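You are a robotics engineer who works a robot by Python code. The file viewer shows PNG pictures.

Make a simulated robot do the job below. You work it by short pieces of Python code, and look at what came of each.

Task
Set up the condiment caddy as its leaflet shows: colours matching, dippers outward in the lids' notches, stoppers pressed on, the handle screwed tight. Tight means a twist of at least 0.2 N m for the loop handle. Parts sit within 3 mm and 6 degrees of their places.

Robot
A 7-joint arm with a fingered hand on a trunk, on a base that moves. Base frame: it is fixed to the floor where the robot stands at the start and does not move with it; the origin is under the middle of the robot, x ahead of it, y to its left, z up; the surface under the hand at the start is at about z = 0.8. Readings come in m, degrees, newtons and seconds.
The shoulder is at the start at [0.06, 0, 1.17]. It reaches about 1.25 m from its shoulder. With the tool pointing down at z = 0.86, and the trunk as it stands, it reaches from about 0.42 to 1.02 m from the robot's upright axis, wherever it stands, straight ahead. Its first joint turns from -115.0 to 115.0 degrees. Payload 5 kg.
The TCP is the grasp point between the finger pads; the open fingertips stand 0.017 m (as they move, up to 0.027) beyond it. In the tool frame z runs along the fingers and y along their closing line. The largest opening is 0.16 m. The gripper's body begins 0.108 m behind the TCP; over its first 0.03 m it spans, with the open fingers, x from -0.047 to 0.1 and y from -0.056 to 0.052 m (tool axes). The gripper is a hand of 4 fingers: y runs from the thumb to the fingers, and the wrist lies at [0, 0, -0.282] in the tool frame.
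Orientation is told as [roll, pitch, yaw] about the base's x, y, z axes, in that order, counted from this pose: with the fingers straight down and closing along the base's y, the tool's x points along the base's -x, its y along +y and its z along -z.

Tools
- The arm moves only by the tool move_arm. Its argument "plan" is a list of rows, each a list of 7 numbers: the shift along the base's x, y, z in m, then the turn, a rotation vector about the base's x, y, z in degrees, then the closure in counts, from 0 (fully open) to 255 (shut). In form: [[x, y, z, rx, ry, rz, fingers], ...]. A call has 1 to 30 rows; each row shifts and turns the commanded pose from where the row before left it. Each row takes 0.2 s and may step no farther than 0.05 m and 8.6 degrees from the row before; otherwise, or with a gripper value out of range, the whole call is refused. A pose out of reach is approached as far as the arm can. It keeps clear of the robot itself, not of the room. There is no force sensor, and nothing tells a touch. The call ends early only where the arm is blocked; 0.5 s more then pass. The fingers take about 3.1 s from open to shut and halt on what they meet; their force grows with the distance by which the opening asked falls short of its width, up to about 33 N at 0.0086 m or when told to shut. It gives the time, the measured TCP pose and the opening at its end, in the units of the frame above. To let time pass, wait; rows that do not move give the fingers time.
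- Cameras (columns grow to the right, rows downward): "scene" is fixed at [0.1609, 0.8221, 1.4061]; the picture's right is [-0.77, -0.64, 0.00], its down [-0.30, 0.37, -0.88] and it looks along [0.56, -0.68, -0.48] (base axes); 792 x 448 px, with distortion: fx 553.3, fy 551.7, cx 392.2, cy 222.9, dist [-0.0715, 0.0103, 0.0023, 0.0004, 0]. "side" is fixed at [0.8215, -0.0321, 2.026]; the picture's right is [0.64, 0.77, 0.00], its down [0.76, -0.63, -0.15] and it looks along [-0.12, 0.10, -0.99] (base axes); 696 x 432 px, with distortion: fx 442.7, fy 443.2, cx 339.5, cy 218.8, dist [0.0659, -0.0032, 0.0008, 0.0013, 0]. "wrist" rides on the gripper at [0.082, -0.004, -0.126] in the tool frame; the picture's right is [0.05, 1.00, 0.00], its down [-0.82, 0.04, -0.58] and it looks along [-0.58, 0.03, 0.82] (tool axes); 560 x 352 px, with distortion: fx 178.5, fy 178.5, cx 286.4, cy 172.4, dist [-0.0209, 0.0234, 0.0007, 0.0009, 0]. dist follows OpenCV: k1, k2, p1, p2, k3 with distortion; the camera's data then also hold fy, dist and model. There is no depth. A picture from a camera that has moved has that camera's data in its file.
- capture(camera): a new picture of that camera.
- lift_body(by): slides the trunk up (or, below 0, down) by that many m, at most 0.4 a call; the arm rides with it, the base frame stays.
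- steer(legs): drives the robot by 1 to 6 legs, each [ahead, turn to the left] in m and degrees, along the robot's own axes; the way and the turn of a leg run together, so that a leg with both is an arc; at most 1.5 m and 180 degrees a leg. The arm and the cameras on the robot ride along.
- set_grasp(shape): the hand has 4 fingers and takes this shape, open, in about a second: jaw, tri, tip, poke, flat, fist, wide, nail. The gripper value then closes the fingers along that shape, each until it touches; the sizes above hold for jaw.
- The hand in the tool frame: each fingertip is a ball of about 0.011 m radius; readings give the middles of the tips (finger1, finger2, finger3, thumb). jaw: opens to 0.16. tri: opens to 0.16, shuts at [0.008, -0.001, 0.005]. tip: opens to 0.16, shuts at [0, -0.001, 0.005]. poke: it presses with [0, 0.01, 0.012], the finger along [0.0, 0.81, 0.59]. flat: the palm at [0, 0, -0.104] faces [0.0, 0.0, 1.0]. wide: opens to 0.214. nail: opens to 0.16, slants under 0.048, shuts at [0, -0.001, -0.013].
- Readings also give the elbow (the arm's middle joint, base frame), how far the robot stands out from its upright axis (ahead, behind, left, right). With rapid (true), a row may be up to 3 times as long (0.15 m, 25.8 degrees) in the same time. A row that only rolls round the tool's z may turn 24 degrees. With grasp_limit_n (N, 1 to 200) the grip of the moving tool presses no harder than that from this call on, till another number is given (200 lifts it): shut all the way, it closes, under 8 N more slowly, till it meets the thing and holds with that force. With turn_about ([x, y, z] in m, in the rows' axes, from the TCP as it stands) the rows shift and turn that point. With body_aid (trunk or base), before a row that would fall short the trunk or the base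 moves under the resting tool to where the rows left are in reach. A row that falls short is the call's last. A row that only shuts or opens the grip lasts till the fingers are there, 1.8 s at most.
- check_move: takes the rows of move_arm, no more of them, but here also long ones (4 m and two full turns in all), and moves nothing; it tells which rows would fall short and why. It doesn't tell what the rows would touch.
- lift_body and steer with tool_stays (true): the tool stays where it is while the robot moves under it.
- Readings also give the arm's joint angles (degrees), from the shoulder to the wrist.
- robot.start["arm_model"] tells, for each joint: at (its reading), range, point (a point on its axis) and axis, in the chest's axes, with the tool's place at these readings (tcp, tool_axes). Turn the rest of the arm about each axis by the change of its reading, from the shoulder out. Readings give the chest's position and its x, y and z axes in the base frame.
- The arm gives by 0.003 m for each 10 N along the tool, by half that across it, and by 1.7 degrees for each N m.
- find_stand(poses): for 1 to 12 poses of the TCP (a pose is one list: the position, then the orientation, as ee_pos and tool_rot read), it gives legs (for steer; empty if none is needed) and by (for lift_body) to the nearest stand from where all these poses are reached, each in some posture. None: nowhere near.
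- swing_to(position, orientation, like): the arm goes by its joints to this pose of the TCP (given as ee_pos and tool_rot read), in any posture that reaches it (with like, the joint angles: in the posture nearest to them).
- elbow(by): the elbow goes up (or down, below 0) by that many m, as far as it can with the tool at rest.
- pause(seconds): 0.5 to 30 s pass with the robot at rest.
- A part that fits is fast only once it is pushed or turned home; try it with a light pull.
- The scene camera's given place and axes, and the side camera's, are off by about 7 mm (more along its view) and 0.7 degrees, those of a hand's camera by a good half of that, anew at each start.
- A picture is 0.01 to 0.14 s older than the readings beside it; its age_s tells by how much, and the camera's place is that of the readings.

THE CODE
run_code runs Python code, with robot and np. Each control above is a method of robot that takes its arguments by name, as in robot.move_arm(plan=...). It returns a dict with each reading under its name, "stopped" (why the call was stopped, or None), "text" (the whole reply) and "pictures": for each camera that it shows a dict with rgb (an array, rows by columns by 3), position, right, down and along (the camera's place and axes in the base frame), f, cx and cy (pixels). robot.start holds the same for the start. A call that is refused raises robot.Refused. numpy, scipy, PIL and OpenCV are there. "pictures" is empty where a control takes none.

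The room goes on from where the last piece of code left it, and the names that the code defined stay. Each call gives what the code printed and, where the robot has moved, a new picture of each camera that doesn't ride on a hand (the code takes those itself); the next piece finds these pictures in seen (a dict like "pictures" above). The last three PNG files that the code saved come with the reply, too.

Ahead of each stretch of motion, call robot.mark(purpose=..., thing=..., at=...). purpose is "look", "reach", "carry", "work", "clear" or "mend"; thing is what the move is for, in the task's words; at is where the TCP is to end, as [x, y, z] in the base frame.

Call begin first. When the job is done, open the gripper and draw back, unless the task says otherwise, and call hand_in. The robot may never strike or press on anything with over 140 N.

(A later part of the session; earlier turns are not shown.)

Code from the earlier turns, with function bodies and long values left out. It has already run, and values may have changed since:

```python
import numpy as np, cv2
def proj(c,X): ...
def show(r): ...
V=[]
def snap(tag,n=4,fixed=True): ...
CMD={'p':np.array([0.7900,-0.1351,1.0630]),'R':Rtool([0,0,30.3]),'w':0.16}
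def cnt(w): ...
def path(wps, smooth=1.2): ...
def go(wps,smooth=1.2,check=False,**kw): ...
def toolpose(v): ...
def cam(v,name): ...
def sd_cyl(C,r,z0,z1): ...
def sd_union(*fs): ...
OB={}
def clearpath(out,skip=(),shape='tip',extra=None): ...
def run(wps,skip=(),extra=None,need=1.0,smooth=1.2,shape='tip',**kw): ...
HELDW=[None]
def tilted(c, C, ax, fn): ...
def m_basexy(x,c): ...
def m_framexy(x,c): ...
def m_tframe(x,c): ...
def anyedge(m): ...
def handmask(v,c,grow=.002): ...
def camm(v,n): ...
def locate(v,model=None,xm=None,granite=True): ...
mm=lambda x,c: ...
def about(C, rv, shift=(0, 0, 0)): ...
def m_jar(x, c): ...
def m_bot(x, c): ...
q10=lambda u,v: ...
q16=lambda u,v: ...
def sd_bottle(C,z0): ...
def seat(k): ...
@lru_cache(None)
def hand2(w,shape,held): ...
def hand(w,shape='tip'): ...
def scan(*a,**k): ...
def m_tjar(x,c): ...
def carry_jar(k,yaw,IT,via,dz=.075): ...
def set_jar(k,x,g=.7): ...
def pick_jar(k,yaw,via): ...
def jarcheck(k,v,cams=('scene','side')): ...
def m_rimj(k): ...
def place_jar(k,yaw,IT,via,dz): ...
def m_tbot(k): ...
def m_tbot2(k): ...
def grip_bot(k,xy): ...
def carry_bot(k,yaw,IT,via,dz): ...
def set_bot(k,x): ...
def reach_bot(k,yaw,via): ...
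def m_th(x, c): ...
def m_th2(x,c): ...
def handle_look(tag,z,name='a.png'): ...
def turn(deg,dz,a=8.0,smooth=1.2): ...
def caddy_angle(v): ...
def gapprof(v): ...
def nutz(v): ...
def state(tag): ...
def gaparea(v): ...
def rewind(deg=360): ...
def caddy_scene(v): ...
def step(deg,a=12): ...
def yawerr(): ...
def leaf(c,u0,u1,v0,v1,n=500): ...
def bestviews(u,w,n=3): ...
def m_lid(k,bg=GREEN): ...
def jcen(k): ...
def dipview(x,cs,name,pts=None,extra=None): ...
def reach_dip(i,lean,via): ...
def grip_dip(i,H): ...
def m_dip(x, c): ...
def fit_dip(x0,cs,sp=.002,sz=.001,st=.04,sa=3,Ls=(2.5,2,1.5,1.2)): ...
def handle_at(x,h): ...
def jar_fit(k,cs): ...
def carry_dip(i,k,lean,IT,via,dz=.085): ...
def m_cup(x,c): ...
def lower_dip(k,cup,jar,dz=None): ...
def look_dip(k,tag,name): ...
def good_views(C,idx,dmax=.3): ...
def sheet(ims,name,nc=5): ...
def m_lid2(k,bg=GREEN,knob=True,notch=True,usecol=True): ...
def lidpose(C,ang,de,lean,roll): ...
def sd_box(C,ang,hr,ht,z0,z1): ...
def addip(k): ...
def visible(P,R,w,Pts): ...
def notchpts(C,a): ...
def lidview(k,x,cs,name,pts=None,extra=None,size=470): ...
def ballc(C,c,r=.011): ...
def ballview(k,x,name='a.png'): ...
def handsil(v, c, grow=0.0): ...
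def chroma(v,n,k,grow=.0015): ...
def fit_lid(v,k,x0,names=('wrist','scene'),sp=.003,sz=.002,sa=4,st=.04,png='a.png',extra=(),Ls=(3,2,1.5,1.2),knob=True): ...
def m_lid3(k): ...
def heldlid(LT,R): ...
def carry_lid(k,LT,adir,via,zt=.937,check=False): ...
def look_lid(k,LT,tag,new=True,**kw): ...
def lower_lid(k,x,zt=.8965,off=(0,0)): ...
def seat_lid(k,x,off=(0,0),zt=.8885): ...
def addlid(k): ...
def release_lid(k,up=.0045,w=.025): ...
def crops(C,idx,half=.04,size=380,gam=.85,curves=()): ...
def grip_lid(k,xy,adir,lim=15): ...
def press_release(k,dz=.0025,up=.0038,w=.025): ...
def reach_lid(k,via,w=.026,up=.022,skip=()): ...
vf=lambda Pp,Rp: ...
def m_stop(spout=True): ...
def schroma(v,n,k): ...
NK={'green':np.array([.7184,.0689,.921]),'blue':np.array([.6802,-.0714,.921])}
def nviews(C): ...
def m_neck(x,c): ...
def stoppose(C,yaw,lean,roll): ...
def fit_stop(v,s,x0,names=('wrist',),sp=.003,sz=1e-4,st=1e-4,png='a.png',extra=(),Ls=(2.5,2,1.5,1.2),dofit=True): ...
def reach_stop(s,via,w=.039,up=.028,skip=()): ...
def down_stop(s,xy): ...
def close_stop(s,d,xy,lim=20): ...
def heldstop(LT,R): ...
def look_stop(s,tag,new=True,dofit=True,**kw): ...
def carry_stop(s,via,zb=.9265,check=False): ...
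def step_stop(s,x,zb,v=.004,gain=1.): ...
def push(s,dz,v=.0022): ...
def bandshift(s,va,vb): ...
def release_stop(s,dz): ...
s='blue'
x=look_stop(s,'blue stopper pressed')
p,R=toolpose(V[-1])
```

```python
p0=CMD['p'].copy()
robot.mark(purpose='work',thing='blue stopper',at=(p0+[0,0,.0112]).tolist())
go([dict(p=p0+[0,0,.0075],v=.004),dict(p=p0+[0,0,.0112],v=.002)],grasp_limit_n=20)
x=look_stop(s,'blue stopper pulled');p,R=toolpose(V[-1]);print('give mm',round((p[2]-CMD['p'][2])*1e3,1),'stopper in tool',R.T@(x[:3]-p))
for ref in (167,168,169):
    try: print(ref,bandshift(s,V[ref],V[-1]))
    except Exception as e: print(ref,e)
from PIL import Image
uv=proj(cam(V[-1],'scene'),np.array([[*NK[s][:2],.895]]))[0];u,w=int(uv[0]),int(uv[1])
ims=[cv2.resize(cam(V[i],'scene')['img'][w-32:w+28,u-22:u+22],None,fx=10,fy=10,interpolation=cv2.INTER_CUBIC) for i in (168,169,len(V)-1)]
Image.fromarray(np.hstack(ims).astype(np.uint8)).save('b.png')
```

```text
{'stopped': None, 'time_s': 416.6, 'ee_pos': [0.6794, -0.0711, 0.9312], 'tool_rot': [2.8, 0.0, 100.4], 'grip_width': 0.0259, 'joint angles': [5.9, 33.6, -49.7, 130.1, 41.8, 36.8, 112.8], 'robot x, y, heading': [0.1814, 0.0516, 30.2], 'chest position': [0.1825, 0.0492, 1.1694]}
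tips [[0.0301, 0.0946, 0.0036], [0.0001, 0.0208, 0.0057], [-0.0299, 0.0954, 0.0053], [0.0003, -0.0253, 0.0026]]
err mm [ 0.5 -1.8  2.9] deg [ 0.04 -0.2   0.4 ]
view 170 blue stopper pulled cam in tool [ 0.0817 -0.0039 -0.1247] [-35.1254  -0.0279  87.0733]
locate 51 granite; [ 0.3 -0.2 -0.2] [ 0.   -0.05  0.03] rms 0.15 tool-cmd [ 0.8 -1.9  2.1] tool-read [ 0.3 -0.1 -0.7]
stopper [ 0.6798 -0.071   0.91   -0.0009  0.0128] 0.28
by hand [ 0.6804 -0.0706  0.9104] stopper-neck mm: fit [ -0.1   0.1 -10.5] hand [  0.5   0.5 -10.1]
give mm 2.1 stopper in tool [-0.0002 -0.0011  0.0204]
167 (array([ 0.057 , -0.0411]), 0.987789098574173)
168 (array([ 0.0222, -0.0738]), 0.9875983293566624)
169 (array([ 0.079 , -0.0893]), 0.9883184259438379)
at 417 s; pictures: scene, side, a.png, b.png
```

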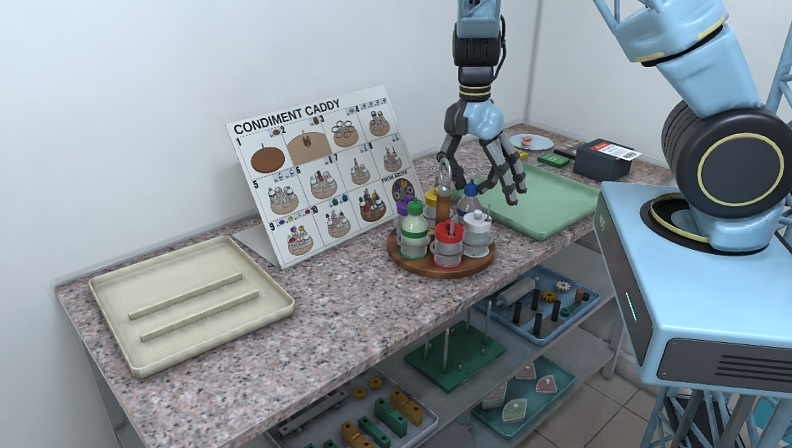

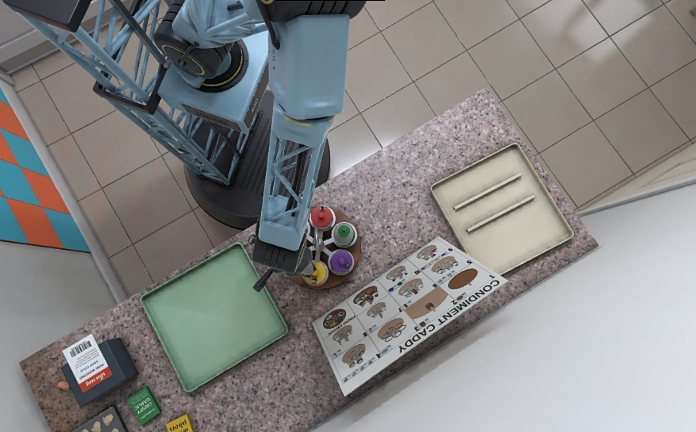

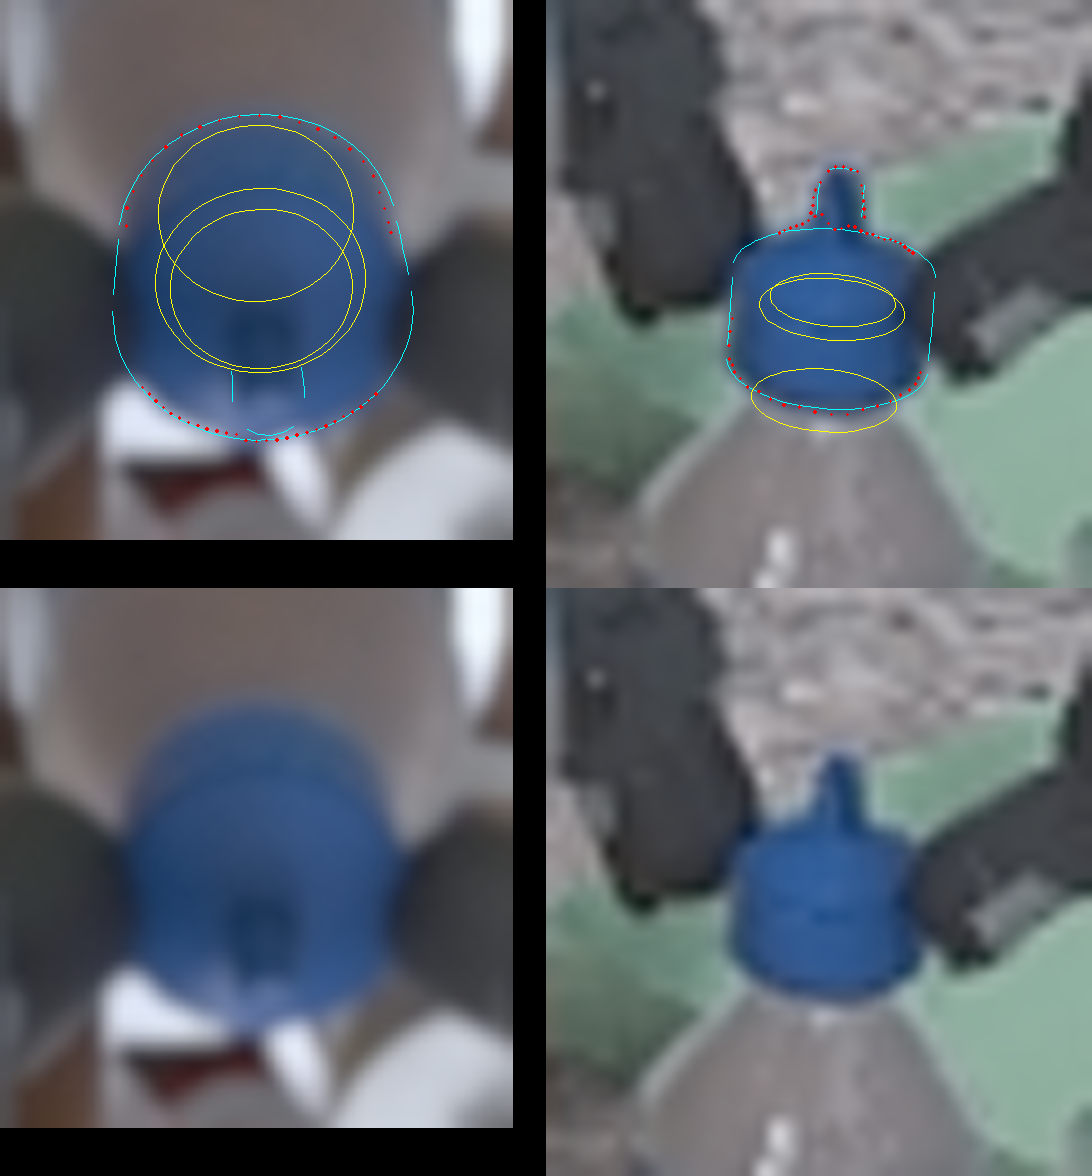

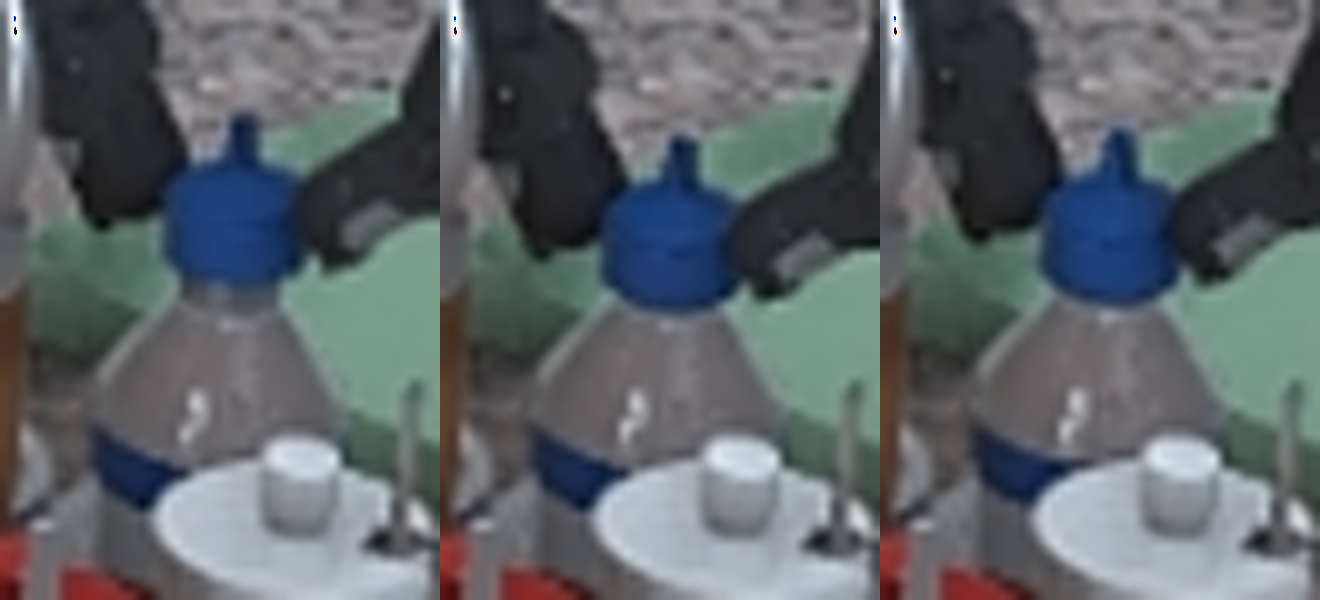

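```python
def blueness(i):
    im=cam(V[i],'scene')['img'].astype(float);return im
x0_,y0_=u-22,w-32
# band top & bottom edges per column via blue-red difference
for i in (166,167,168,169,170):
    im=blueness(i)[y0_:y0_+60,x0_:x0_+44];b=(im[...,2]-im[...,0])
    sub=b[40:54,10:15]-3;sub=np.clip(sub,0,None)
    rows=np.arange(40,54)[:,None]
    g=im.mean(2)
    hl=np.clip(g[37:47,17:23]-135,0,None)
    print(i,'band centroid',np.round((sub*rows).sum()/sub.sum(),2),'highlight',np.round((hl*np.arange(37,47)[:,None]).sum()/hl.sum(),2))
# more stills for averaging (no motion)
acc=[]
for k in range(6):
    r=robot.capture(camera='scene');im=r['pictures']['scene']['rgb'].astype(float)[y0_:y0_+60,x0_:x0_+44];b=im[...,2]-im[...,0]
    sub=np.clip(b[40:54,10:15]-3,0,None);acc.append((sub*np.arange(40,54)[:,None]).sum()/sub.sum())
print(np.round(acc,2))
print('px per mm', (proj(cam(V[-1],'scene'),np.array([[*NK[s][:2],.879]]))[0]-proj(cam(V[-1],'scene'),np.array([[*NK[s][:2],.878]]))[0]))
```

```text
166 band centroid 47.1 highlight 41.02
167 band centroid 47.1 highlight 41.04
168 band centroid 47.12 highlight 40.76
169 band centroid 47.16 highlight 41.02
170 band centroid 46.89 highlight 40.89
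[46.9  46.93 46.87 46.85 46.94 46.86]
px per mm [ 0.0369 -0.4221]
at 417 s; pictures: none, as the robot has not moved
```

```python
stills=[robot.capture(camera='scene')['pictures']['scene']['rgb'].astype(float) for k in range(8)]
now=np.mean(stills,0)
ref=np.mean([blueness(i) for i in (166,167,168)],0)
def crop(im): return im[y0_:y0_+60,x0_:x0_+44]
def topedge(im,c,r0,r1):
    b=(im[...,2]-im[...,0])[r0:r1,c];lo=b[:2].mean();hi=b.max();k=np.argmax(b>(lo+hi)/2);return r0+k-1+((lo+hi)/2-b[k-1])/(b[k]-b[k-1])
def botedge(im,c,r0,r1):
    b=(im[...,2]-im[...,0])[r0:r1,c][::-1];lo=b[:2].mean();hi=b.max();k=np.argmax(b>(lo+hi)/2);return r1-1-(k-1+((lo+hi)/2-b[k-1])/(b[k]-b[k-1]))
for nm,im in (('ref',ref),('169',blueness(169)),('now',now)):
    c_=crop(im)
    print(nm,'band top',np.round([topedge(c_,c,38,50) for c in range(10,17)],2),'bot',np.round([botedge(c_,c,44,56) for c in range(10,15)],2),'stopper bot',np.round([botedge(c_,c,24,36) for c in range(20,27)],2))
# shoulder silhouette (right side against green): greenness crossing per row
def redge(im,r):
    g=(im[...,1]-im[...,0])[r,24:38];k=np.argmax(g>15);return 24+k-1+(15-g[k-1])/(g[k]-g[k-1])
for nm,im in (('ref',ref),('169',blueness(169)),('now',now)):
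    print(nm,np.round([redge(crop(im),r) for r in range(33,40)],2))
d=np.clip(128+4*(crop(now)-crop(ref)),0,255)
ims=[cv2.resize(np.clip(a,0,255).astype(np.uint8),None,fx=10,fy=10,interpolation=cv2.INTER_CUBIC) for a in (crop(ref),crop(now),d)]
Image.fromarray(np.hstack(ims)).save('b.png')
```

```text
ref band top [43.04 43.4  43.88 44.41 44.86 45.19 45.36] bot [48.58 48.92 49.47 49.89 50.17] stopper bot [27.89 28.   27.93 27.8  27.74 27.82 27.93]
169 band top [43.14 43.5  43.92 44.47 44.9  45.22 45.41] bot [48.66 48.95 49.52 49.93 50.19] stopper bot [30.02 30.19 30.3  30.36 30.33 30.27 30.18]
now band top [42.72 43.07 43.53 44.07 44.47 44.75 44.95] bot [48.59 48.73 49.15 49.5  49.72] stopper bot [29.24 29.46 29.59 29.62 29.57 29.49 29.38]
ref [29.63 30.3  30.81 31.41 32.   32.51 33.01]
169 [29.59 30.18 30.71 31.26 31.91 32.48 33.06]
now [29.74 30.36 30.96 31.62 32.21 32.71 33.13]
at 417 s; pictures: b.png
```

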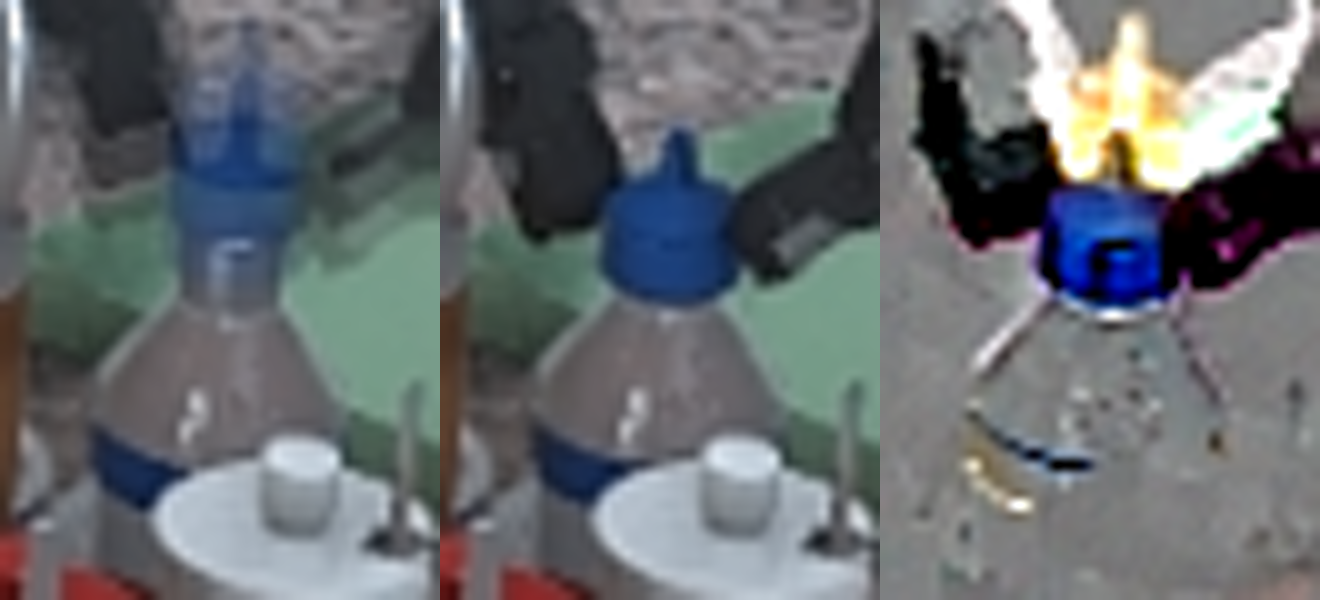

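```python
print([(i,V[i].get('tag')) for i in range(150,len(V))])
uvg=proj(cam(V[-1],'scene'),np.array([[*NK['green'][:2],.895]]))[0];ug,wg=int(uvg[0]),int(uvg[1])
print('px/mm',proj(cam(V[-1],'scene'),np.array([[*NK['green'][:2],.879]]))[0]-proj(cam(V[-1],'scene'),np.array([[*NK['green'][:2],.878]]))[0])
ims=[]
for i in range(154,len(V)):
    try: im=cam(V[i],'scene')['img'].astype(float)[wg-32:wg+28,ug-22:ug+22]
    except Exception as e: print(i,e);continue
    g=im[...,1]-im[...,0]
    def be(c,r0,r1):
        b=g[r0:r1,c][::-1];lo=b[:2].mean();hi=b.max();k=np.argmax(b>(lo+hi)/2);return r1-1-(k-1+((lo+hi)/2-b[k-1])/(b[k]-b[k-1]))
    try: bs=bandshift('green',V[154],V[i])[0]
    except Exception: bs=None
    print(i,V[i].get('tag'),'stopper bot',np.round(np.mean([be(c,24,36) for c in range(20,26)]),2),'band',np.round(bs,2) if bs is not None else None)
    if i in (157,158,159,160,161,162): ims.append(cv2.resize(im.astype(np.uint8),None,fx=6,fy=6,interpolation=cv2.INTER_CUBIC))
Image.fromarray(np.hstack(ims)).save('b.png')
```

```text
[(150, 'lid released red'), (151, 'over stopper green'), (152, 'at stopper green'), (153, 'stopper gripped green'), (154, 'stopper lifted'), (155, 'stopper over green'), (156, 'stopper low green'), (157, 'stopper on green'), (158, 'stopper pushed green'), (159, 'stopper pushed green'), (160, 'stopper pushed 2'), (161, 'stopper pulled'), (162, 'stopper released green'), (163, 'over stopper blue'), (164, 'at stopper blue'), (165, 'stopper gripped blue'), (166, 'stopper over blue'), (167, 'stopper low blue'), (168, 'blue stopper on neck'), (169, 'blue stopper pressed'), (170, 'blue stopper pulled')]
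px/mm [ 0.0152 -0.4434]
154 stopper lifted stopper bot 34.88 band [0. 0.]
155 stopper over green stopper bot 34.63 band [-0.09  0.02]
156 stopper low green stopper bot 34.63 band [-0.07  0.  ]
157 stopper on green stopper bot 27.06 band [-0.11  0.01]
158 stopper pushed green stopper bot 29.2 band [-0.11 -0.1 ]
159 stopper pushed green stopper bot 29.21 band [-0.15 -0.02]
160 stopper pushed 2 stopper bot 29.28 band [-0.16 -0.02]
161 stopper pulled stopper bot 28.5 band [ 0.04 -0.73]
162 stopper released green stopper bot 29.12 band [0.1  0.01]
163 over stopper blue stopper bot 29.1 band [ 0.22 -0.05]
164 at stopper blue stopper bot 29.11 band [ 0.26 -0.06]
165 stopper gripped blue stopper bot 29.11 band [ 0.27 -0.05]
166 stopper over blue stopper bot 29.1 band [ 0.18 -0.04]
167 stopper low blue stopper bot 29.09 band [ 0.17 -0.02]
168 blue stopper on neck stopper bot 29.09 band [ 0.2  -0.04]
169 blue stopper pressed stopper bot 29.08 band [ 0.21 -0.04]
170 blue stopper pulled stopper bot 29.1 band [ 0.2  -0.05]
at 417 s; pictures: b.png
```

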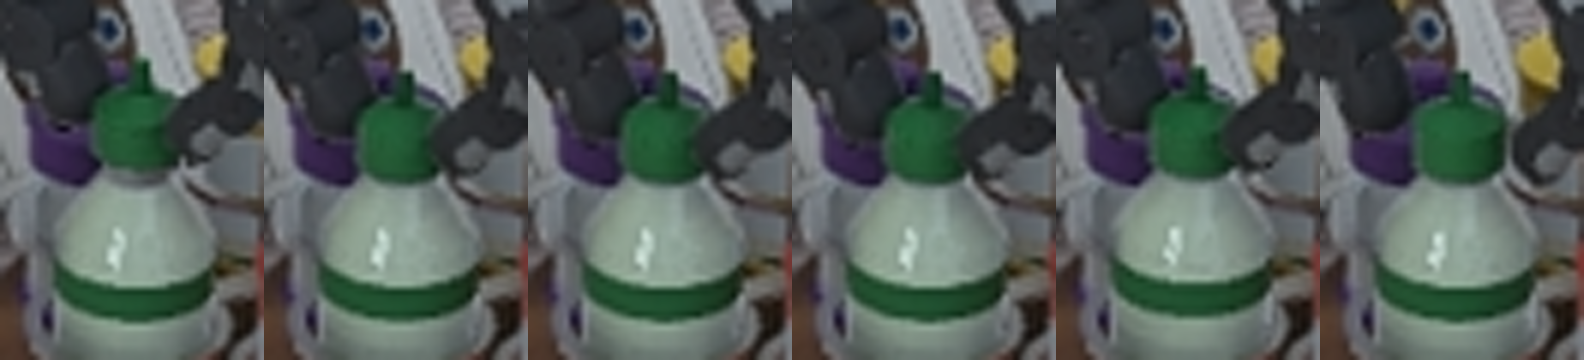

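```python
def lum(im): return (im@[.299,.587,.114]).astype(np.float32)
def ecc(A_,B_,box,mask=None):
    c0,r0,c1,r1=box
    from scipy.ndimage import shift as sh
    best=[]
    for dy in np.arange(-1.5,1.01,.02):
      for dx in np.arange(-.6,.61,.05):
        Bs=sh(B_[r0-4:r1+4,c0-4:c1+4],(-dy,-dx),order=3)[4:-4,4:-4];a=A_[r0:r1,c0:c1]
        m=np.ones_like(a,bool) if mask is None else mask
        best.append((-np.corrcoef(a[m],Bs[m])[0,1],dx,dy))
    return np.round(min(best),3)
A_=lum(crop(blueness(169)));N_=lum(crop(now));R_=lum(crop(ref))
print('band 169->now',ecc(A_,N_,(10,41,15,52)),'ref->now',ecc(R_,N_,(10,41,15,52)),'ref->169',ecc(R_,A_,(10,41,15,52)))
print('shoulder 169->now',ecc(A_,N_,(11,33,34,43)),'ref->now',ecc(R_,N_,(11,33,34,43)))
print('stopper bottom 169->now',ecc(A_,N_,(18,26,28,32)))
print('stopper top 169->now',ecc(A_,N_,(20,12,28,22)))
```

```text
band 169->now [-0.986  0.    -0.48 ] ref->now [-0.985 -0.05  -0.48 ] ref->169 [-0.999  0.     0.02 ]
shoulder 169->now [-0.98  0.   -0.34] ref->now [-0.984 -0.05  -0.34 ]
stopper bottom 169->now [-0.984 -0.05  -0.72 ]
stopper top 169->now [-0.97 -0.15 -0.54]
at 417 s; pictures: none, as the robot has not moved
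```

```python
robot.mark(purpose='work',thing='blue stopper',at=(p0+[0,0,.0083]).tolist())
go([dict(p=p0+[0,0,.008],v=.002),dict(p=p0+[0,0,-.0008],v=.003)],grasp_limit_n=28)
go([dict(p=p0+[0,0,.0083],v=.004)],grasp_limit_n=20)
robot.mark(purpose='clear',thing='blue stopper',at=(CMD['p']+[0,0,.08]).tolist())
r=robot.move_arm(plan=[[0,0,0,0,0,0,cnt(.04)]]*3);CMD['w']=.04;show(r);HELDW[0]=None
OB['top '+s]=sd_union(sd_cyl(NK[s][:2],.0152,.906,.926),sd_cyl(NK[s][:2],.004,.92,.94))
v=snap('stopper released '+s);locate(v)
x=fit_stop(v,s,[*NK[s][:2],.9082,0,0],names=('wrist','scene'),sp=.002,sz=.002,st=.02);print((x[:3]-NK[s])*1e3)
now2=np.mean([robot.capture(camera='scene')['pictures']['scene']['rgb'].astype(float) for k in range(4)],0)
N2=lum(crop(now2))
print('band',ecc(A_,N2,(10,41,15,52)),'stopper bottom',ecc(A_,N2,(18,26,28,32)),'top',ecc(A_,N2,(20,12,28,22)))
```

```text
{'stopped': None, 'time_s': 418.0, 'ee_pos': [0.6803, -0.0711, 0.9275], 'tool_rot': [2.6, 0.2, 100.4], 'grip_width': 0.0283, 'joint angles': [6.4, 34.1, -49.1, 130.1, 42.5, 36.3, 112.4], 'robot x, y, heading': [0.1814, 0.0516, 30.2], 'chest position': [0.1814, 0.0501, 1.1688]}
tips [[0.0301, 0.0946, 0.0036], [-0.0002, 0.0215, 0.0045], [-0.0303, 0.0947, 0.0045], [-0.0008, -0.0224, 0.0016]]
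err mm [ 1.4 -1.8 11.2] deg [-0.13 -0.43  0.4 ]
{'stopped': None, 'time_s': 419.1, 'ee_pos': [0.681, -0.0702, 0.9309], 'tool_rot': [2.7, 0.1, 100.4], 'grip_width': 0.0272, 'joint angles': [6.1, 33.8, -49.6, 130.1, 42.0, 36.6, 112.7], 'robot x, y, heading': [0.1814, 0.0516, 30.2], 'chest position': [0.1817, 0.0486, 1.1684]}
tips [[0.0301, 0.0946, 0.0036], [-0.0002, 0.0215, 0.0045], [-0.03, 0.0944, 0.0054], [-0.0002, -0.0239, 0.0044]]
err mm [ 2.1 -0.9  5.5] deg [-0.05 -0.31  0.4 ]
{'stopped': None, 'time_s': 421.0, 'ee_pos': [0.6811, -0.0702, 0.9304], 'tool_rot': [2.7, 0.1, 100.4], 'grip_width': 0.039, 'joint angles': [6.1, 33.9, -49.5, 130.1, 42.1, 36.6, 112.6], 'robot x, y, heading': [0.1814, 0.0516, 30.2], 'chest position': [0.1817, 0.0487, 1.1686]}
tips [[0.0299, 0.124, -0.0138], [-0.0012, 0.0311, 0.0072], [-0.0301, 0.1211, -0.0106], [-0.0005, -0.0329, 0.0042]]
view 171 stopper released blue cam in tool [ 0.0813 -0.0027 -0.1227] [-35.3253   0.0598  87.0325]
locate 49 granite; [ 0.6 -1.7  0.1] [ 0.   -0.02 -0.01] rms 0.15 tool-cmd [ 1.2 -1.9  2.9] tool-read [-1.  -1.  -2.1]
stopper [ 0.6796 -0.0709  0.9088 -0.0076  0.0176] 0.21
[ -0.2955   0.2044 -11.7426]
band [-0.997  0.05   0.08 ] stopper bottom [-0.986  0.05  -0.04 ] top [-0.992  0.    -0.14 ]
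at 421 s; pictures: scene, side, a.png
```

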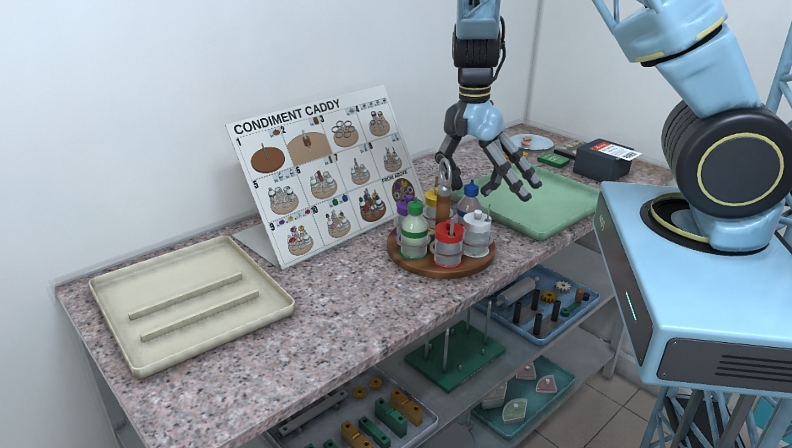

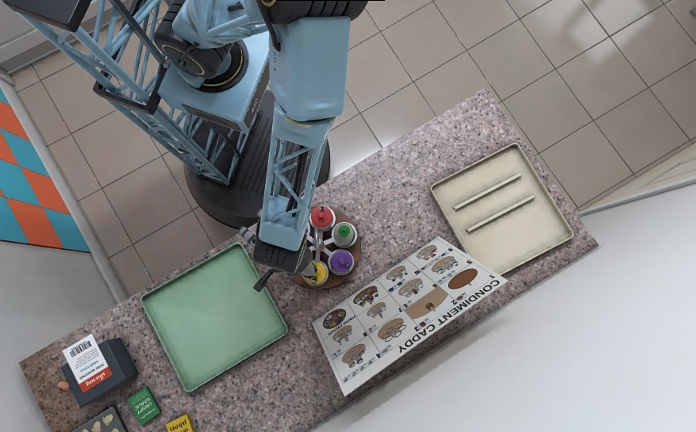

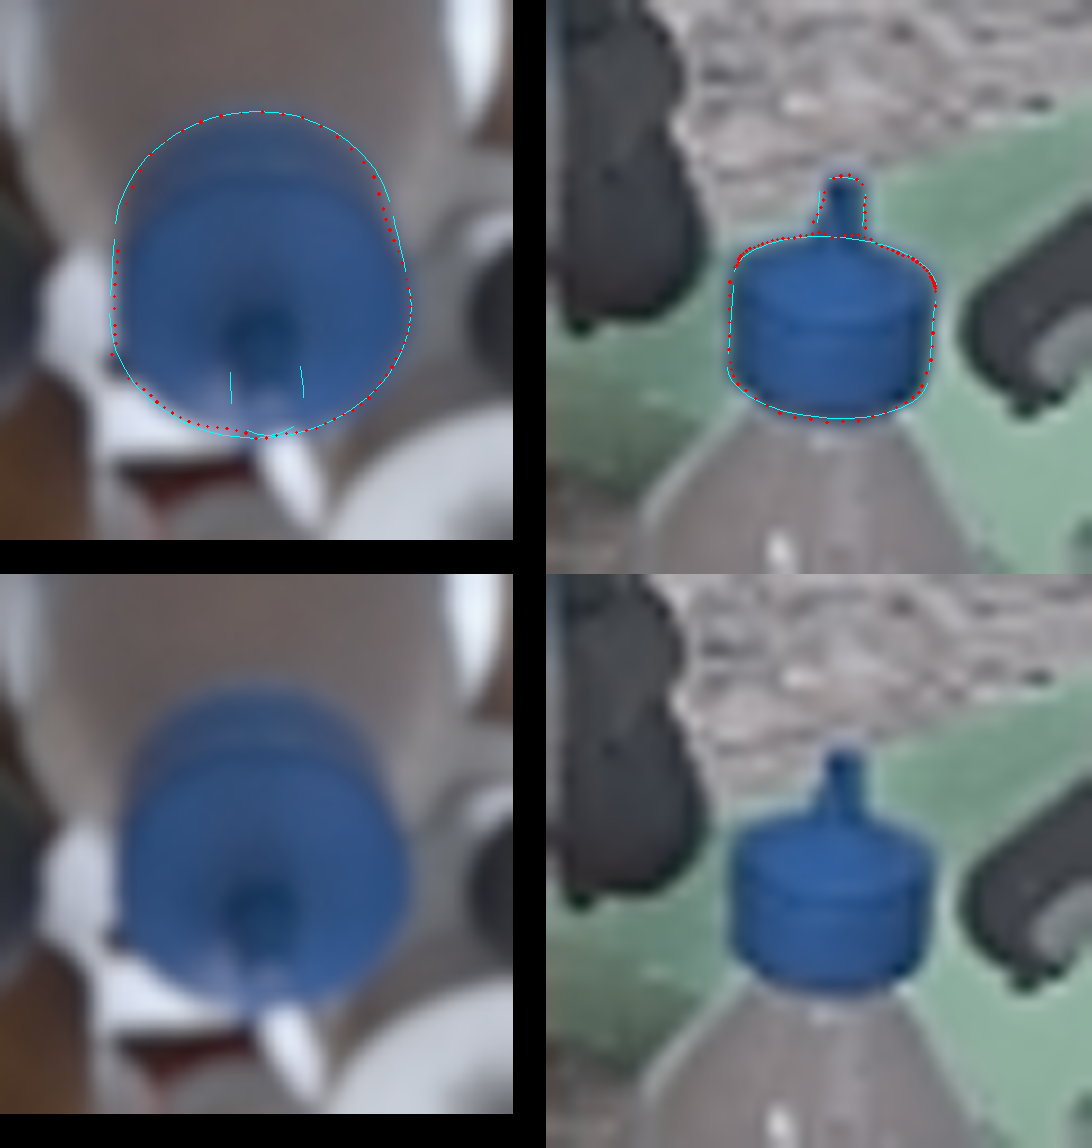

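```python
pc=CMD['p'].copy()
wps=[dict(p=pc+[0,-.001,.03],v=.012),dict(p=pc+[-.005,-.02,.085],v=.02),dict(p=np.array([.655,-.15,1.07]),v=.035,w=.06),dict(p=np.array([.63,-.24,1.09]),v=.035,w=.16)]
out=path(wps,1.2);print(len(out),clearpath(out,(),'tip',None))
print([np.round(o[0],3).tolist()+[round(float(o[2]),3)] for o in out])
go(wps,check=True)
```

```text
19 [(4.7, 'top blue', 'thumb', 0), (10.3, 'bottle blue', 'thumb', 0), (22.0, 'top yellow', 'thumb', 0), (25.8, 'jar yellow', 'thumb', 0), (27.4, 'dip yellow', 'thumb', 0)]
[[0.679, -0.069, 0.93, 0.04], [0.679, -0.07, 0.942, 0.04], [0.679, -0.071, 0.954, 0.04], [0.677, -0.076, 0.971, 0.04], [0.676, -0.082, 0.989, 0.04], [0.673, -0.09, 1.008, 0.041], [0.667, -0.11, 1.031, 0.047], [0.66, -0.134, 1.054, 0.055], [0.654, -0.152, 1.07, 0.063], [0.652, -0.162, 1.073, 0.074], [0.649, -0.172, 1.075, 0.084], [0.646, -0.181, 1.077, 0.094], [0.644, -0.19, 1.079, 0.105], [0.641, -0.199, 1.081, 0.115], [0.639, -0.209, 1.083, 0.125], [0.636, -0.218, 1.085, 0.135], [0.634, -0.227, 1.087, 0.146], [0.631, -0.236, 1.089, 0.156], [0.63, -0.24, 1.09, 0.16]]
19 rows every row is in reach
fingertips at the last pose, as now bent (base frame): [[0.514, -0.293, 1.114], [0.6, -0.247, 1.088], [0.507, -0.233, 1.111], [0.663, -0.236, 1.088]]
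at 421 s; pictures: scene, side
```

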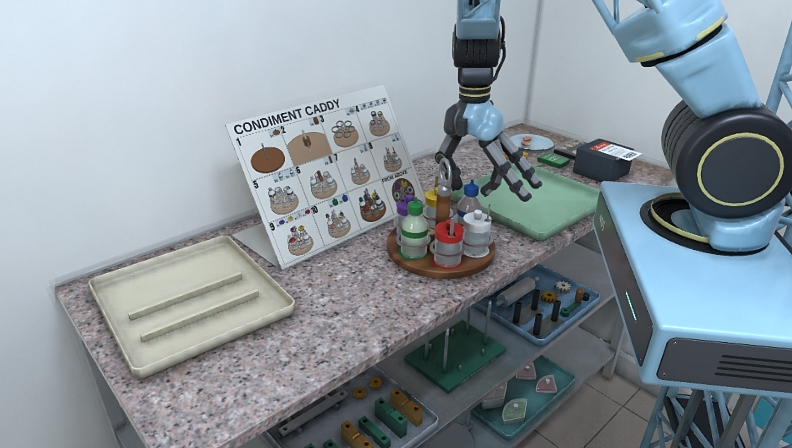

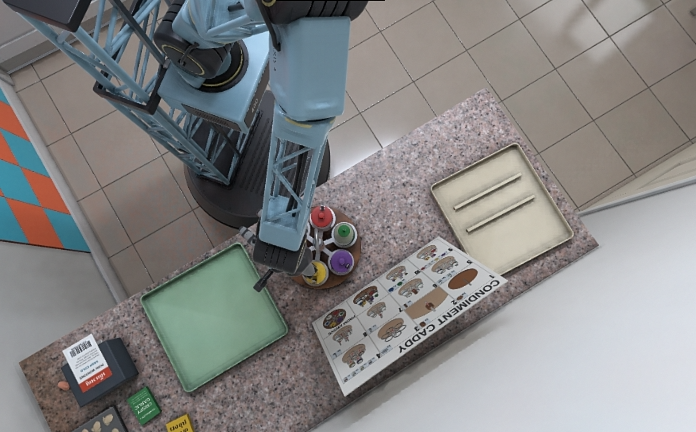

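```python
robot.mark(purpose='clear',thing='condiment caddy',at=[.63,-.24,1.09])
wps=[dict(p=pc+[0,-.001,.03],v=.012),dict(p=pc+[-.005,-.02,.085],v=.02),dict(p=np.array([.658,-.13,1.06]),v=.03,w=.065),dict(p=np.array([.63,-.24,1.09]),v=.035,w=.16)]
run(wps,grasp_limit_n=200)
v=snap('final')
sc=np.mean([robot.capture(camera='scene')['pictures']['scene']['rgb'].astype(float) for k in range(6)],0)
sd=np.mean([robot.capture(camera='side')['pictures']['side']['rgb'].astype(float) for k in range(6)],0)
def big(im,box,k,g=1.):
    a=np.clip(im[box[1]:box[3],box[0]:box[2]],0,255)/255
    return np.clip(cv2.resize((a**g).astype(np.float32),None,fx=k,fy=k,interpolation=cv2.INTER_CUBIC)*255,0,255).astype(np.uint8)
Image.fromarray(big(sc,(345,140,515,290),7,.85)).save('a.png')
Image.fromarray(np.hstack([big(sd,(265,195,370,300),7,.85),big(sd,(312,290,382,360),10.5,.85)])).save('b.png')
Image.fromarray(big(cam(v,'wrist')['img'].astype(float),(0,0,560,352),2,.9)).save('c.png')
```

```text
19 rows; clear [(4.7, 'top blue', 'thumb', 0), (10.3, 'bottle blue', 'thumb', 0), (21.9, 'top yellow', 'thumb', 0), (25.8, 'jar yellow', 'thumb', 0), (27.3, 'dip yellow', 'thumb', 0)]
{'stopped': None, 'time_s': 425.3, 'ee_pos': [0.6313, -0.2416, 1.0944], 'tool_rot': [2.6, 0.1, 100.4], 'grip_width': 0.1041, 'joint angles': [13.2, 23.8, -65.9, 119.5, 24.0, 54.2, 107.6], 'robot x, y, heading': [0.1814, 0.0516, 30.2], 'chest position': [0.1817, 0.0486, 1.1686]}
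tips [[0.0305, 0.124, -0.0152], [0.0005, 0.0637, 0.0068], [-0.0297, 0.125, -0.0146], [0.0003, -0.0659, 0.005]]
err mm [ 1.3 -1.6  4.4] deg [-0.03 -0.41  0.4 ]
view 172 final cam in tool [ 0.082  -0.0037 -0.1235] [-35.2517   0.1279  86.9684]
at 426 s; pictures: scene, side, a.png, b.png, c.png
```

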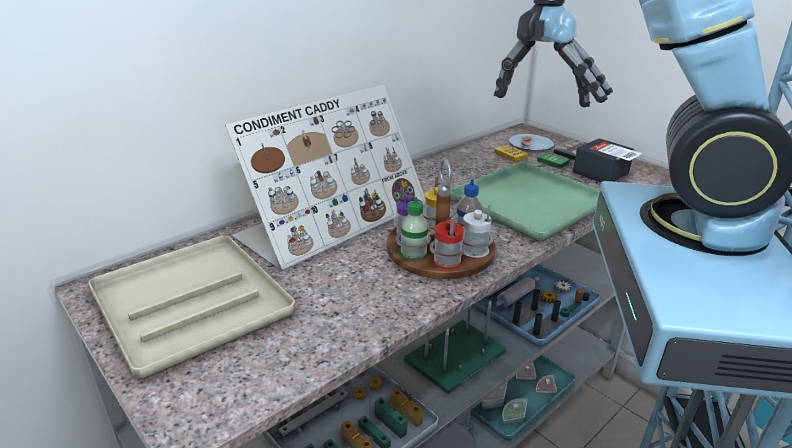

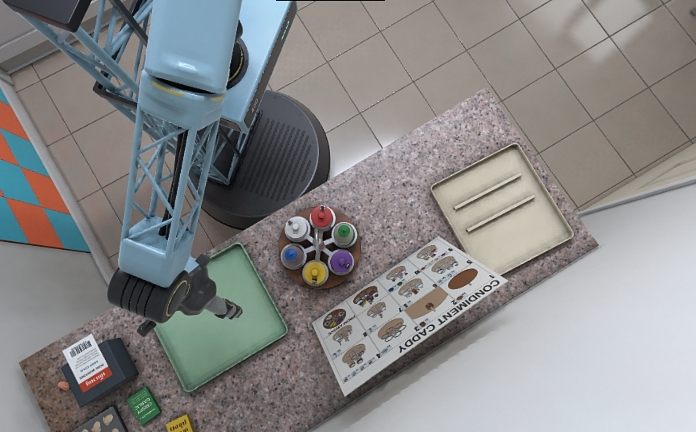

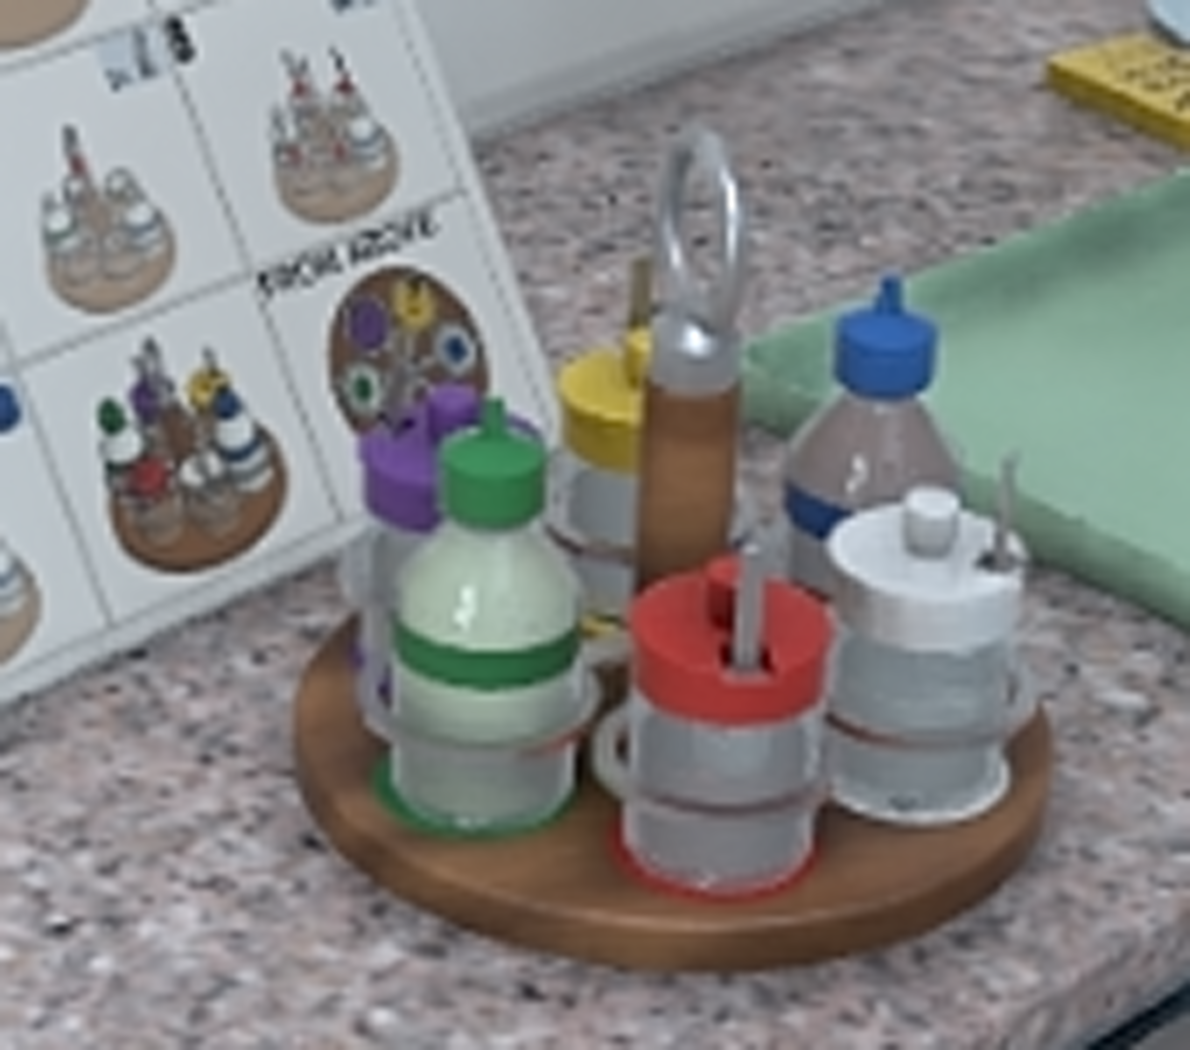

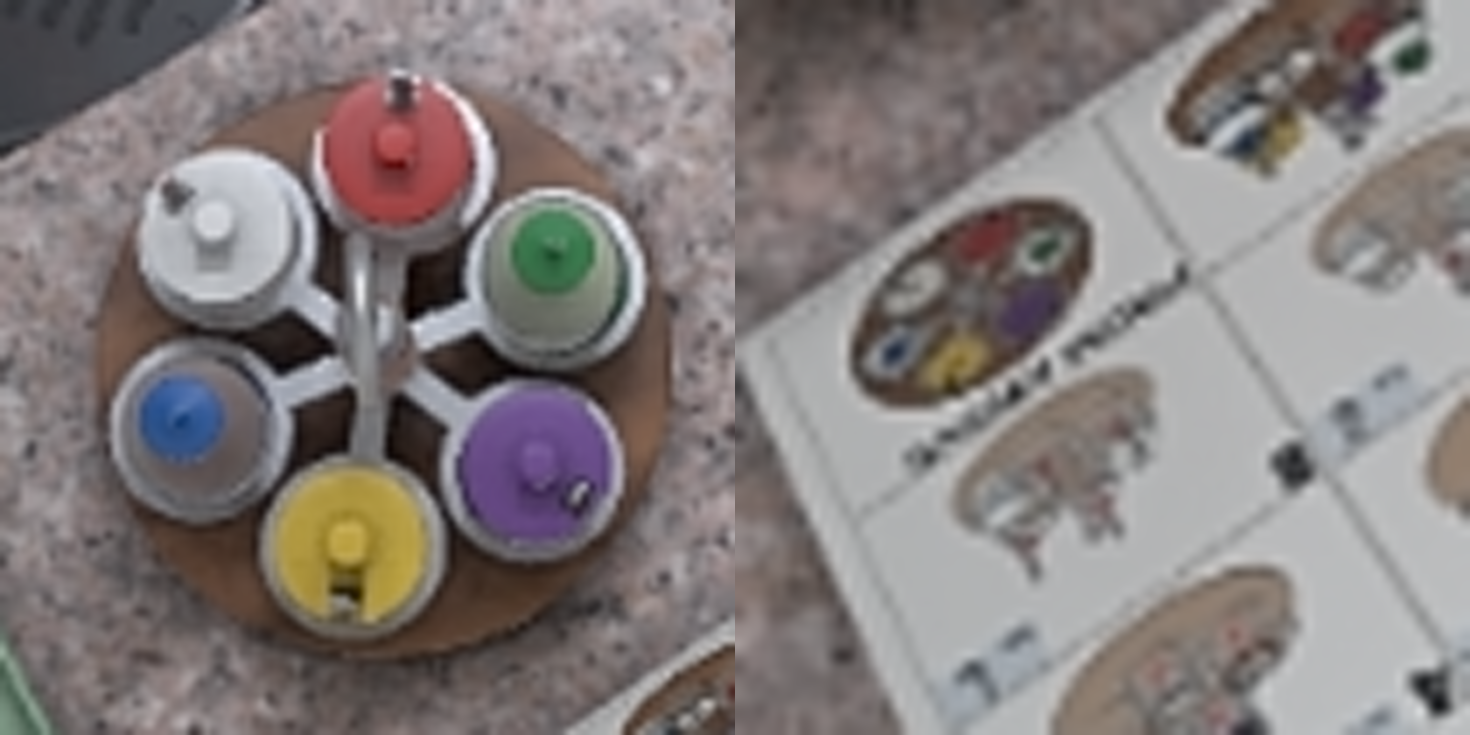

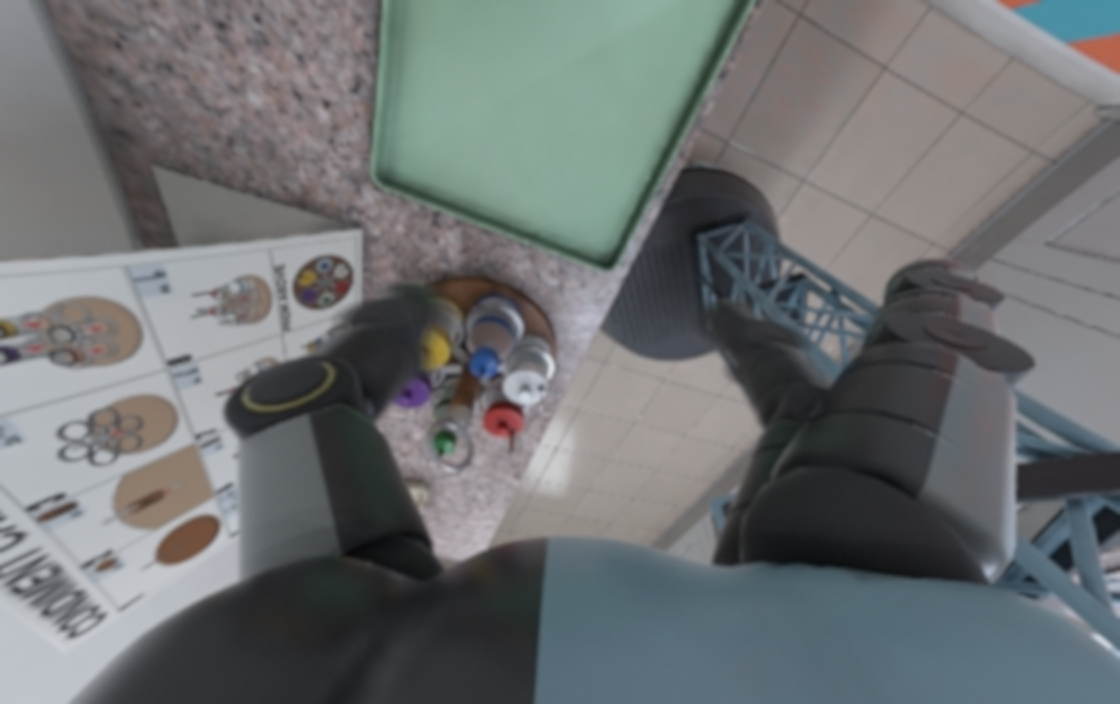

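```python
s0=robot.start['pictures']['scene']['rgb'].astype(float);d0=robot.start['pictures']['side']['rgb'].astype(float)
Image.fromarray(np.vstack([np.hstack([s0,sc]),]).clip(0,255).astype(np.uint8)).save('a.png')
Image.fromarray(np.hstack([d0,sd]).clip(0,255).astype(np.uint8)).save('b.png')
df=lambda a,b:np.clip(np.abs(cv2.GaussianBlur(a*b.mean()/a.mean()-b,(0,0),.8)).max(2)*5,0,255).astype(np.uint8)
D1=df(s0,sc);D2=df(d0,sd)
Image.fromarray(np.hstack([D1[:432],D2])).save('c.png')
```

```text
at 426 s; pictures: a.png, b.png, c.png
```

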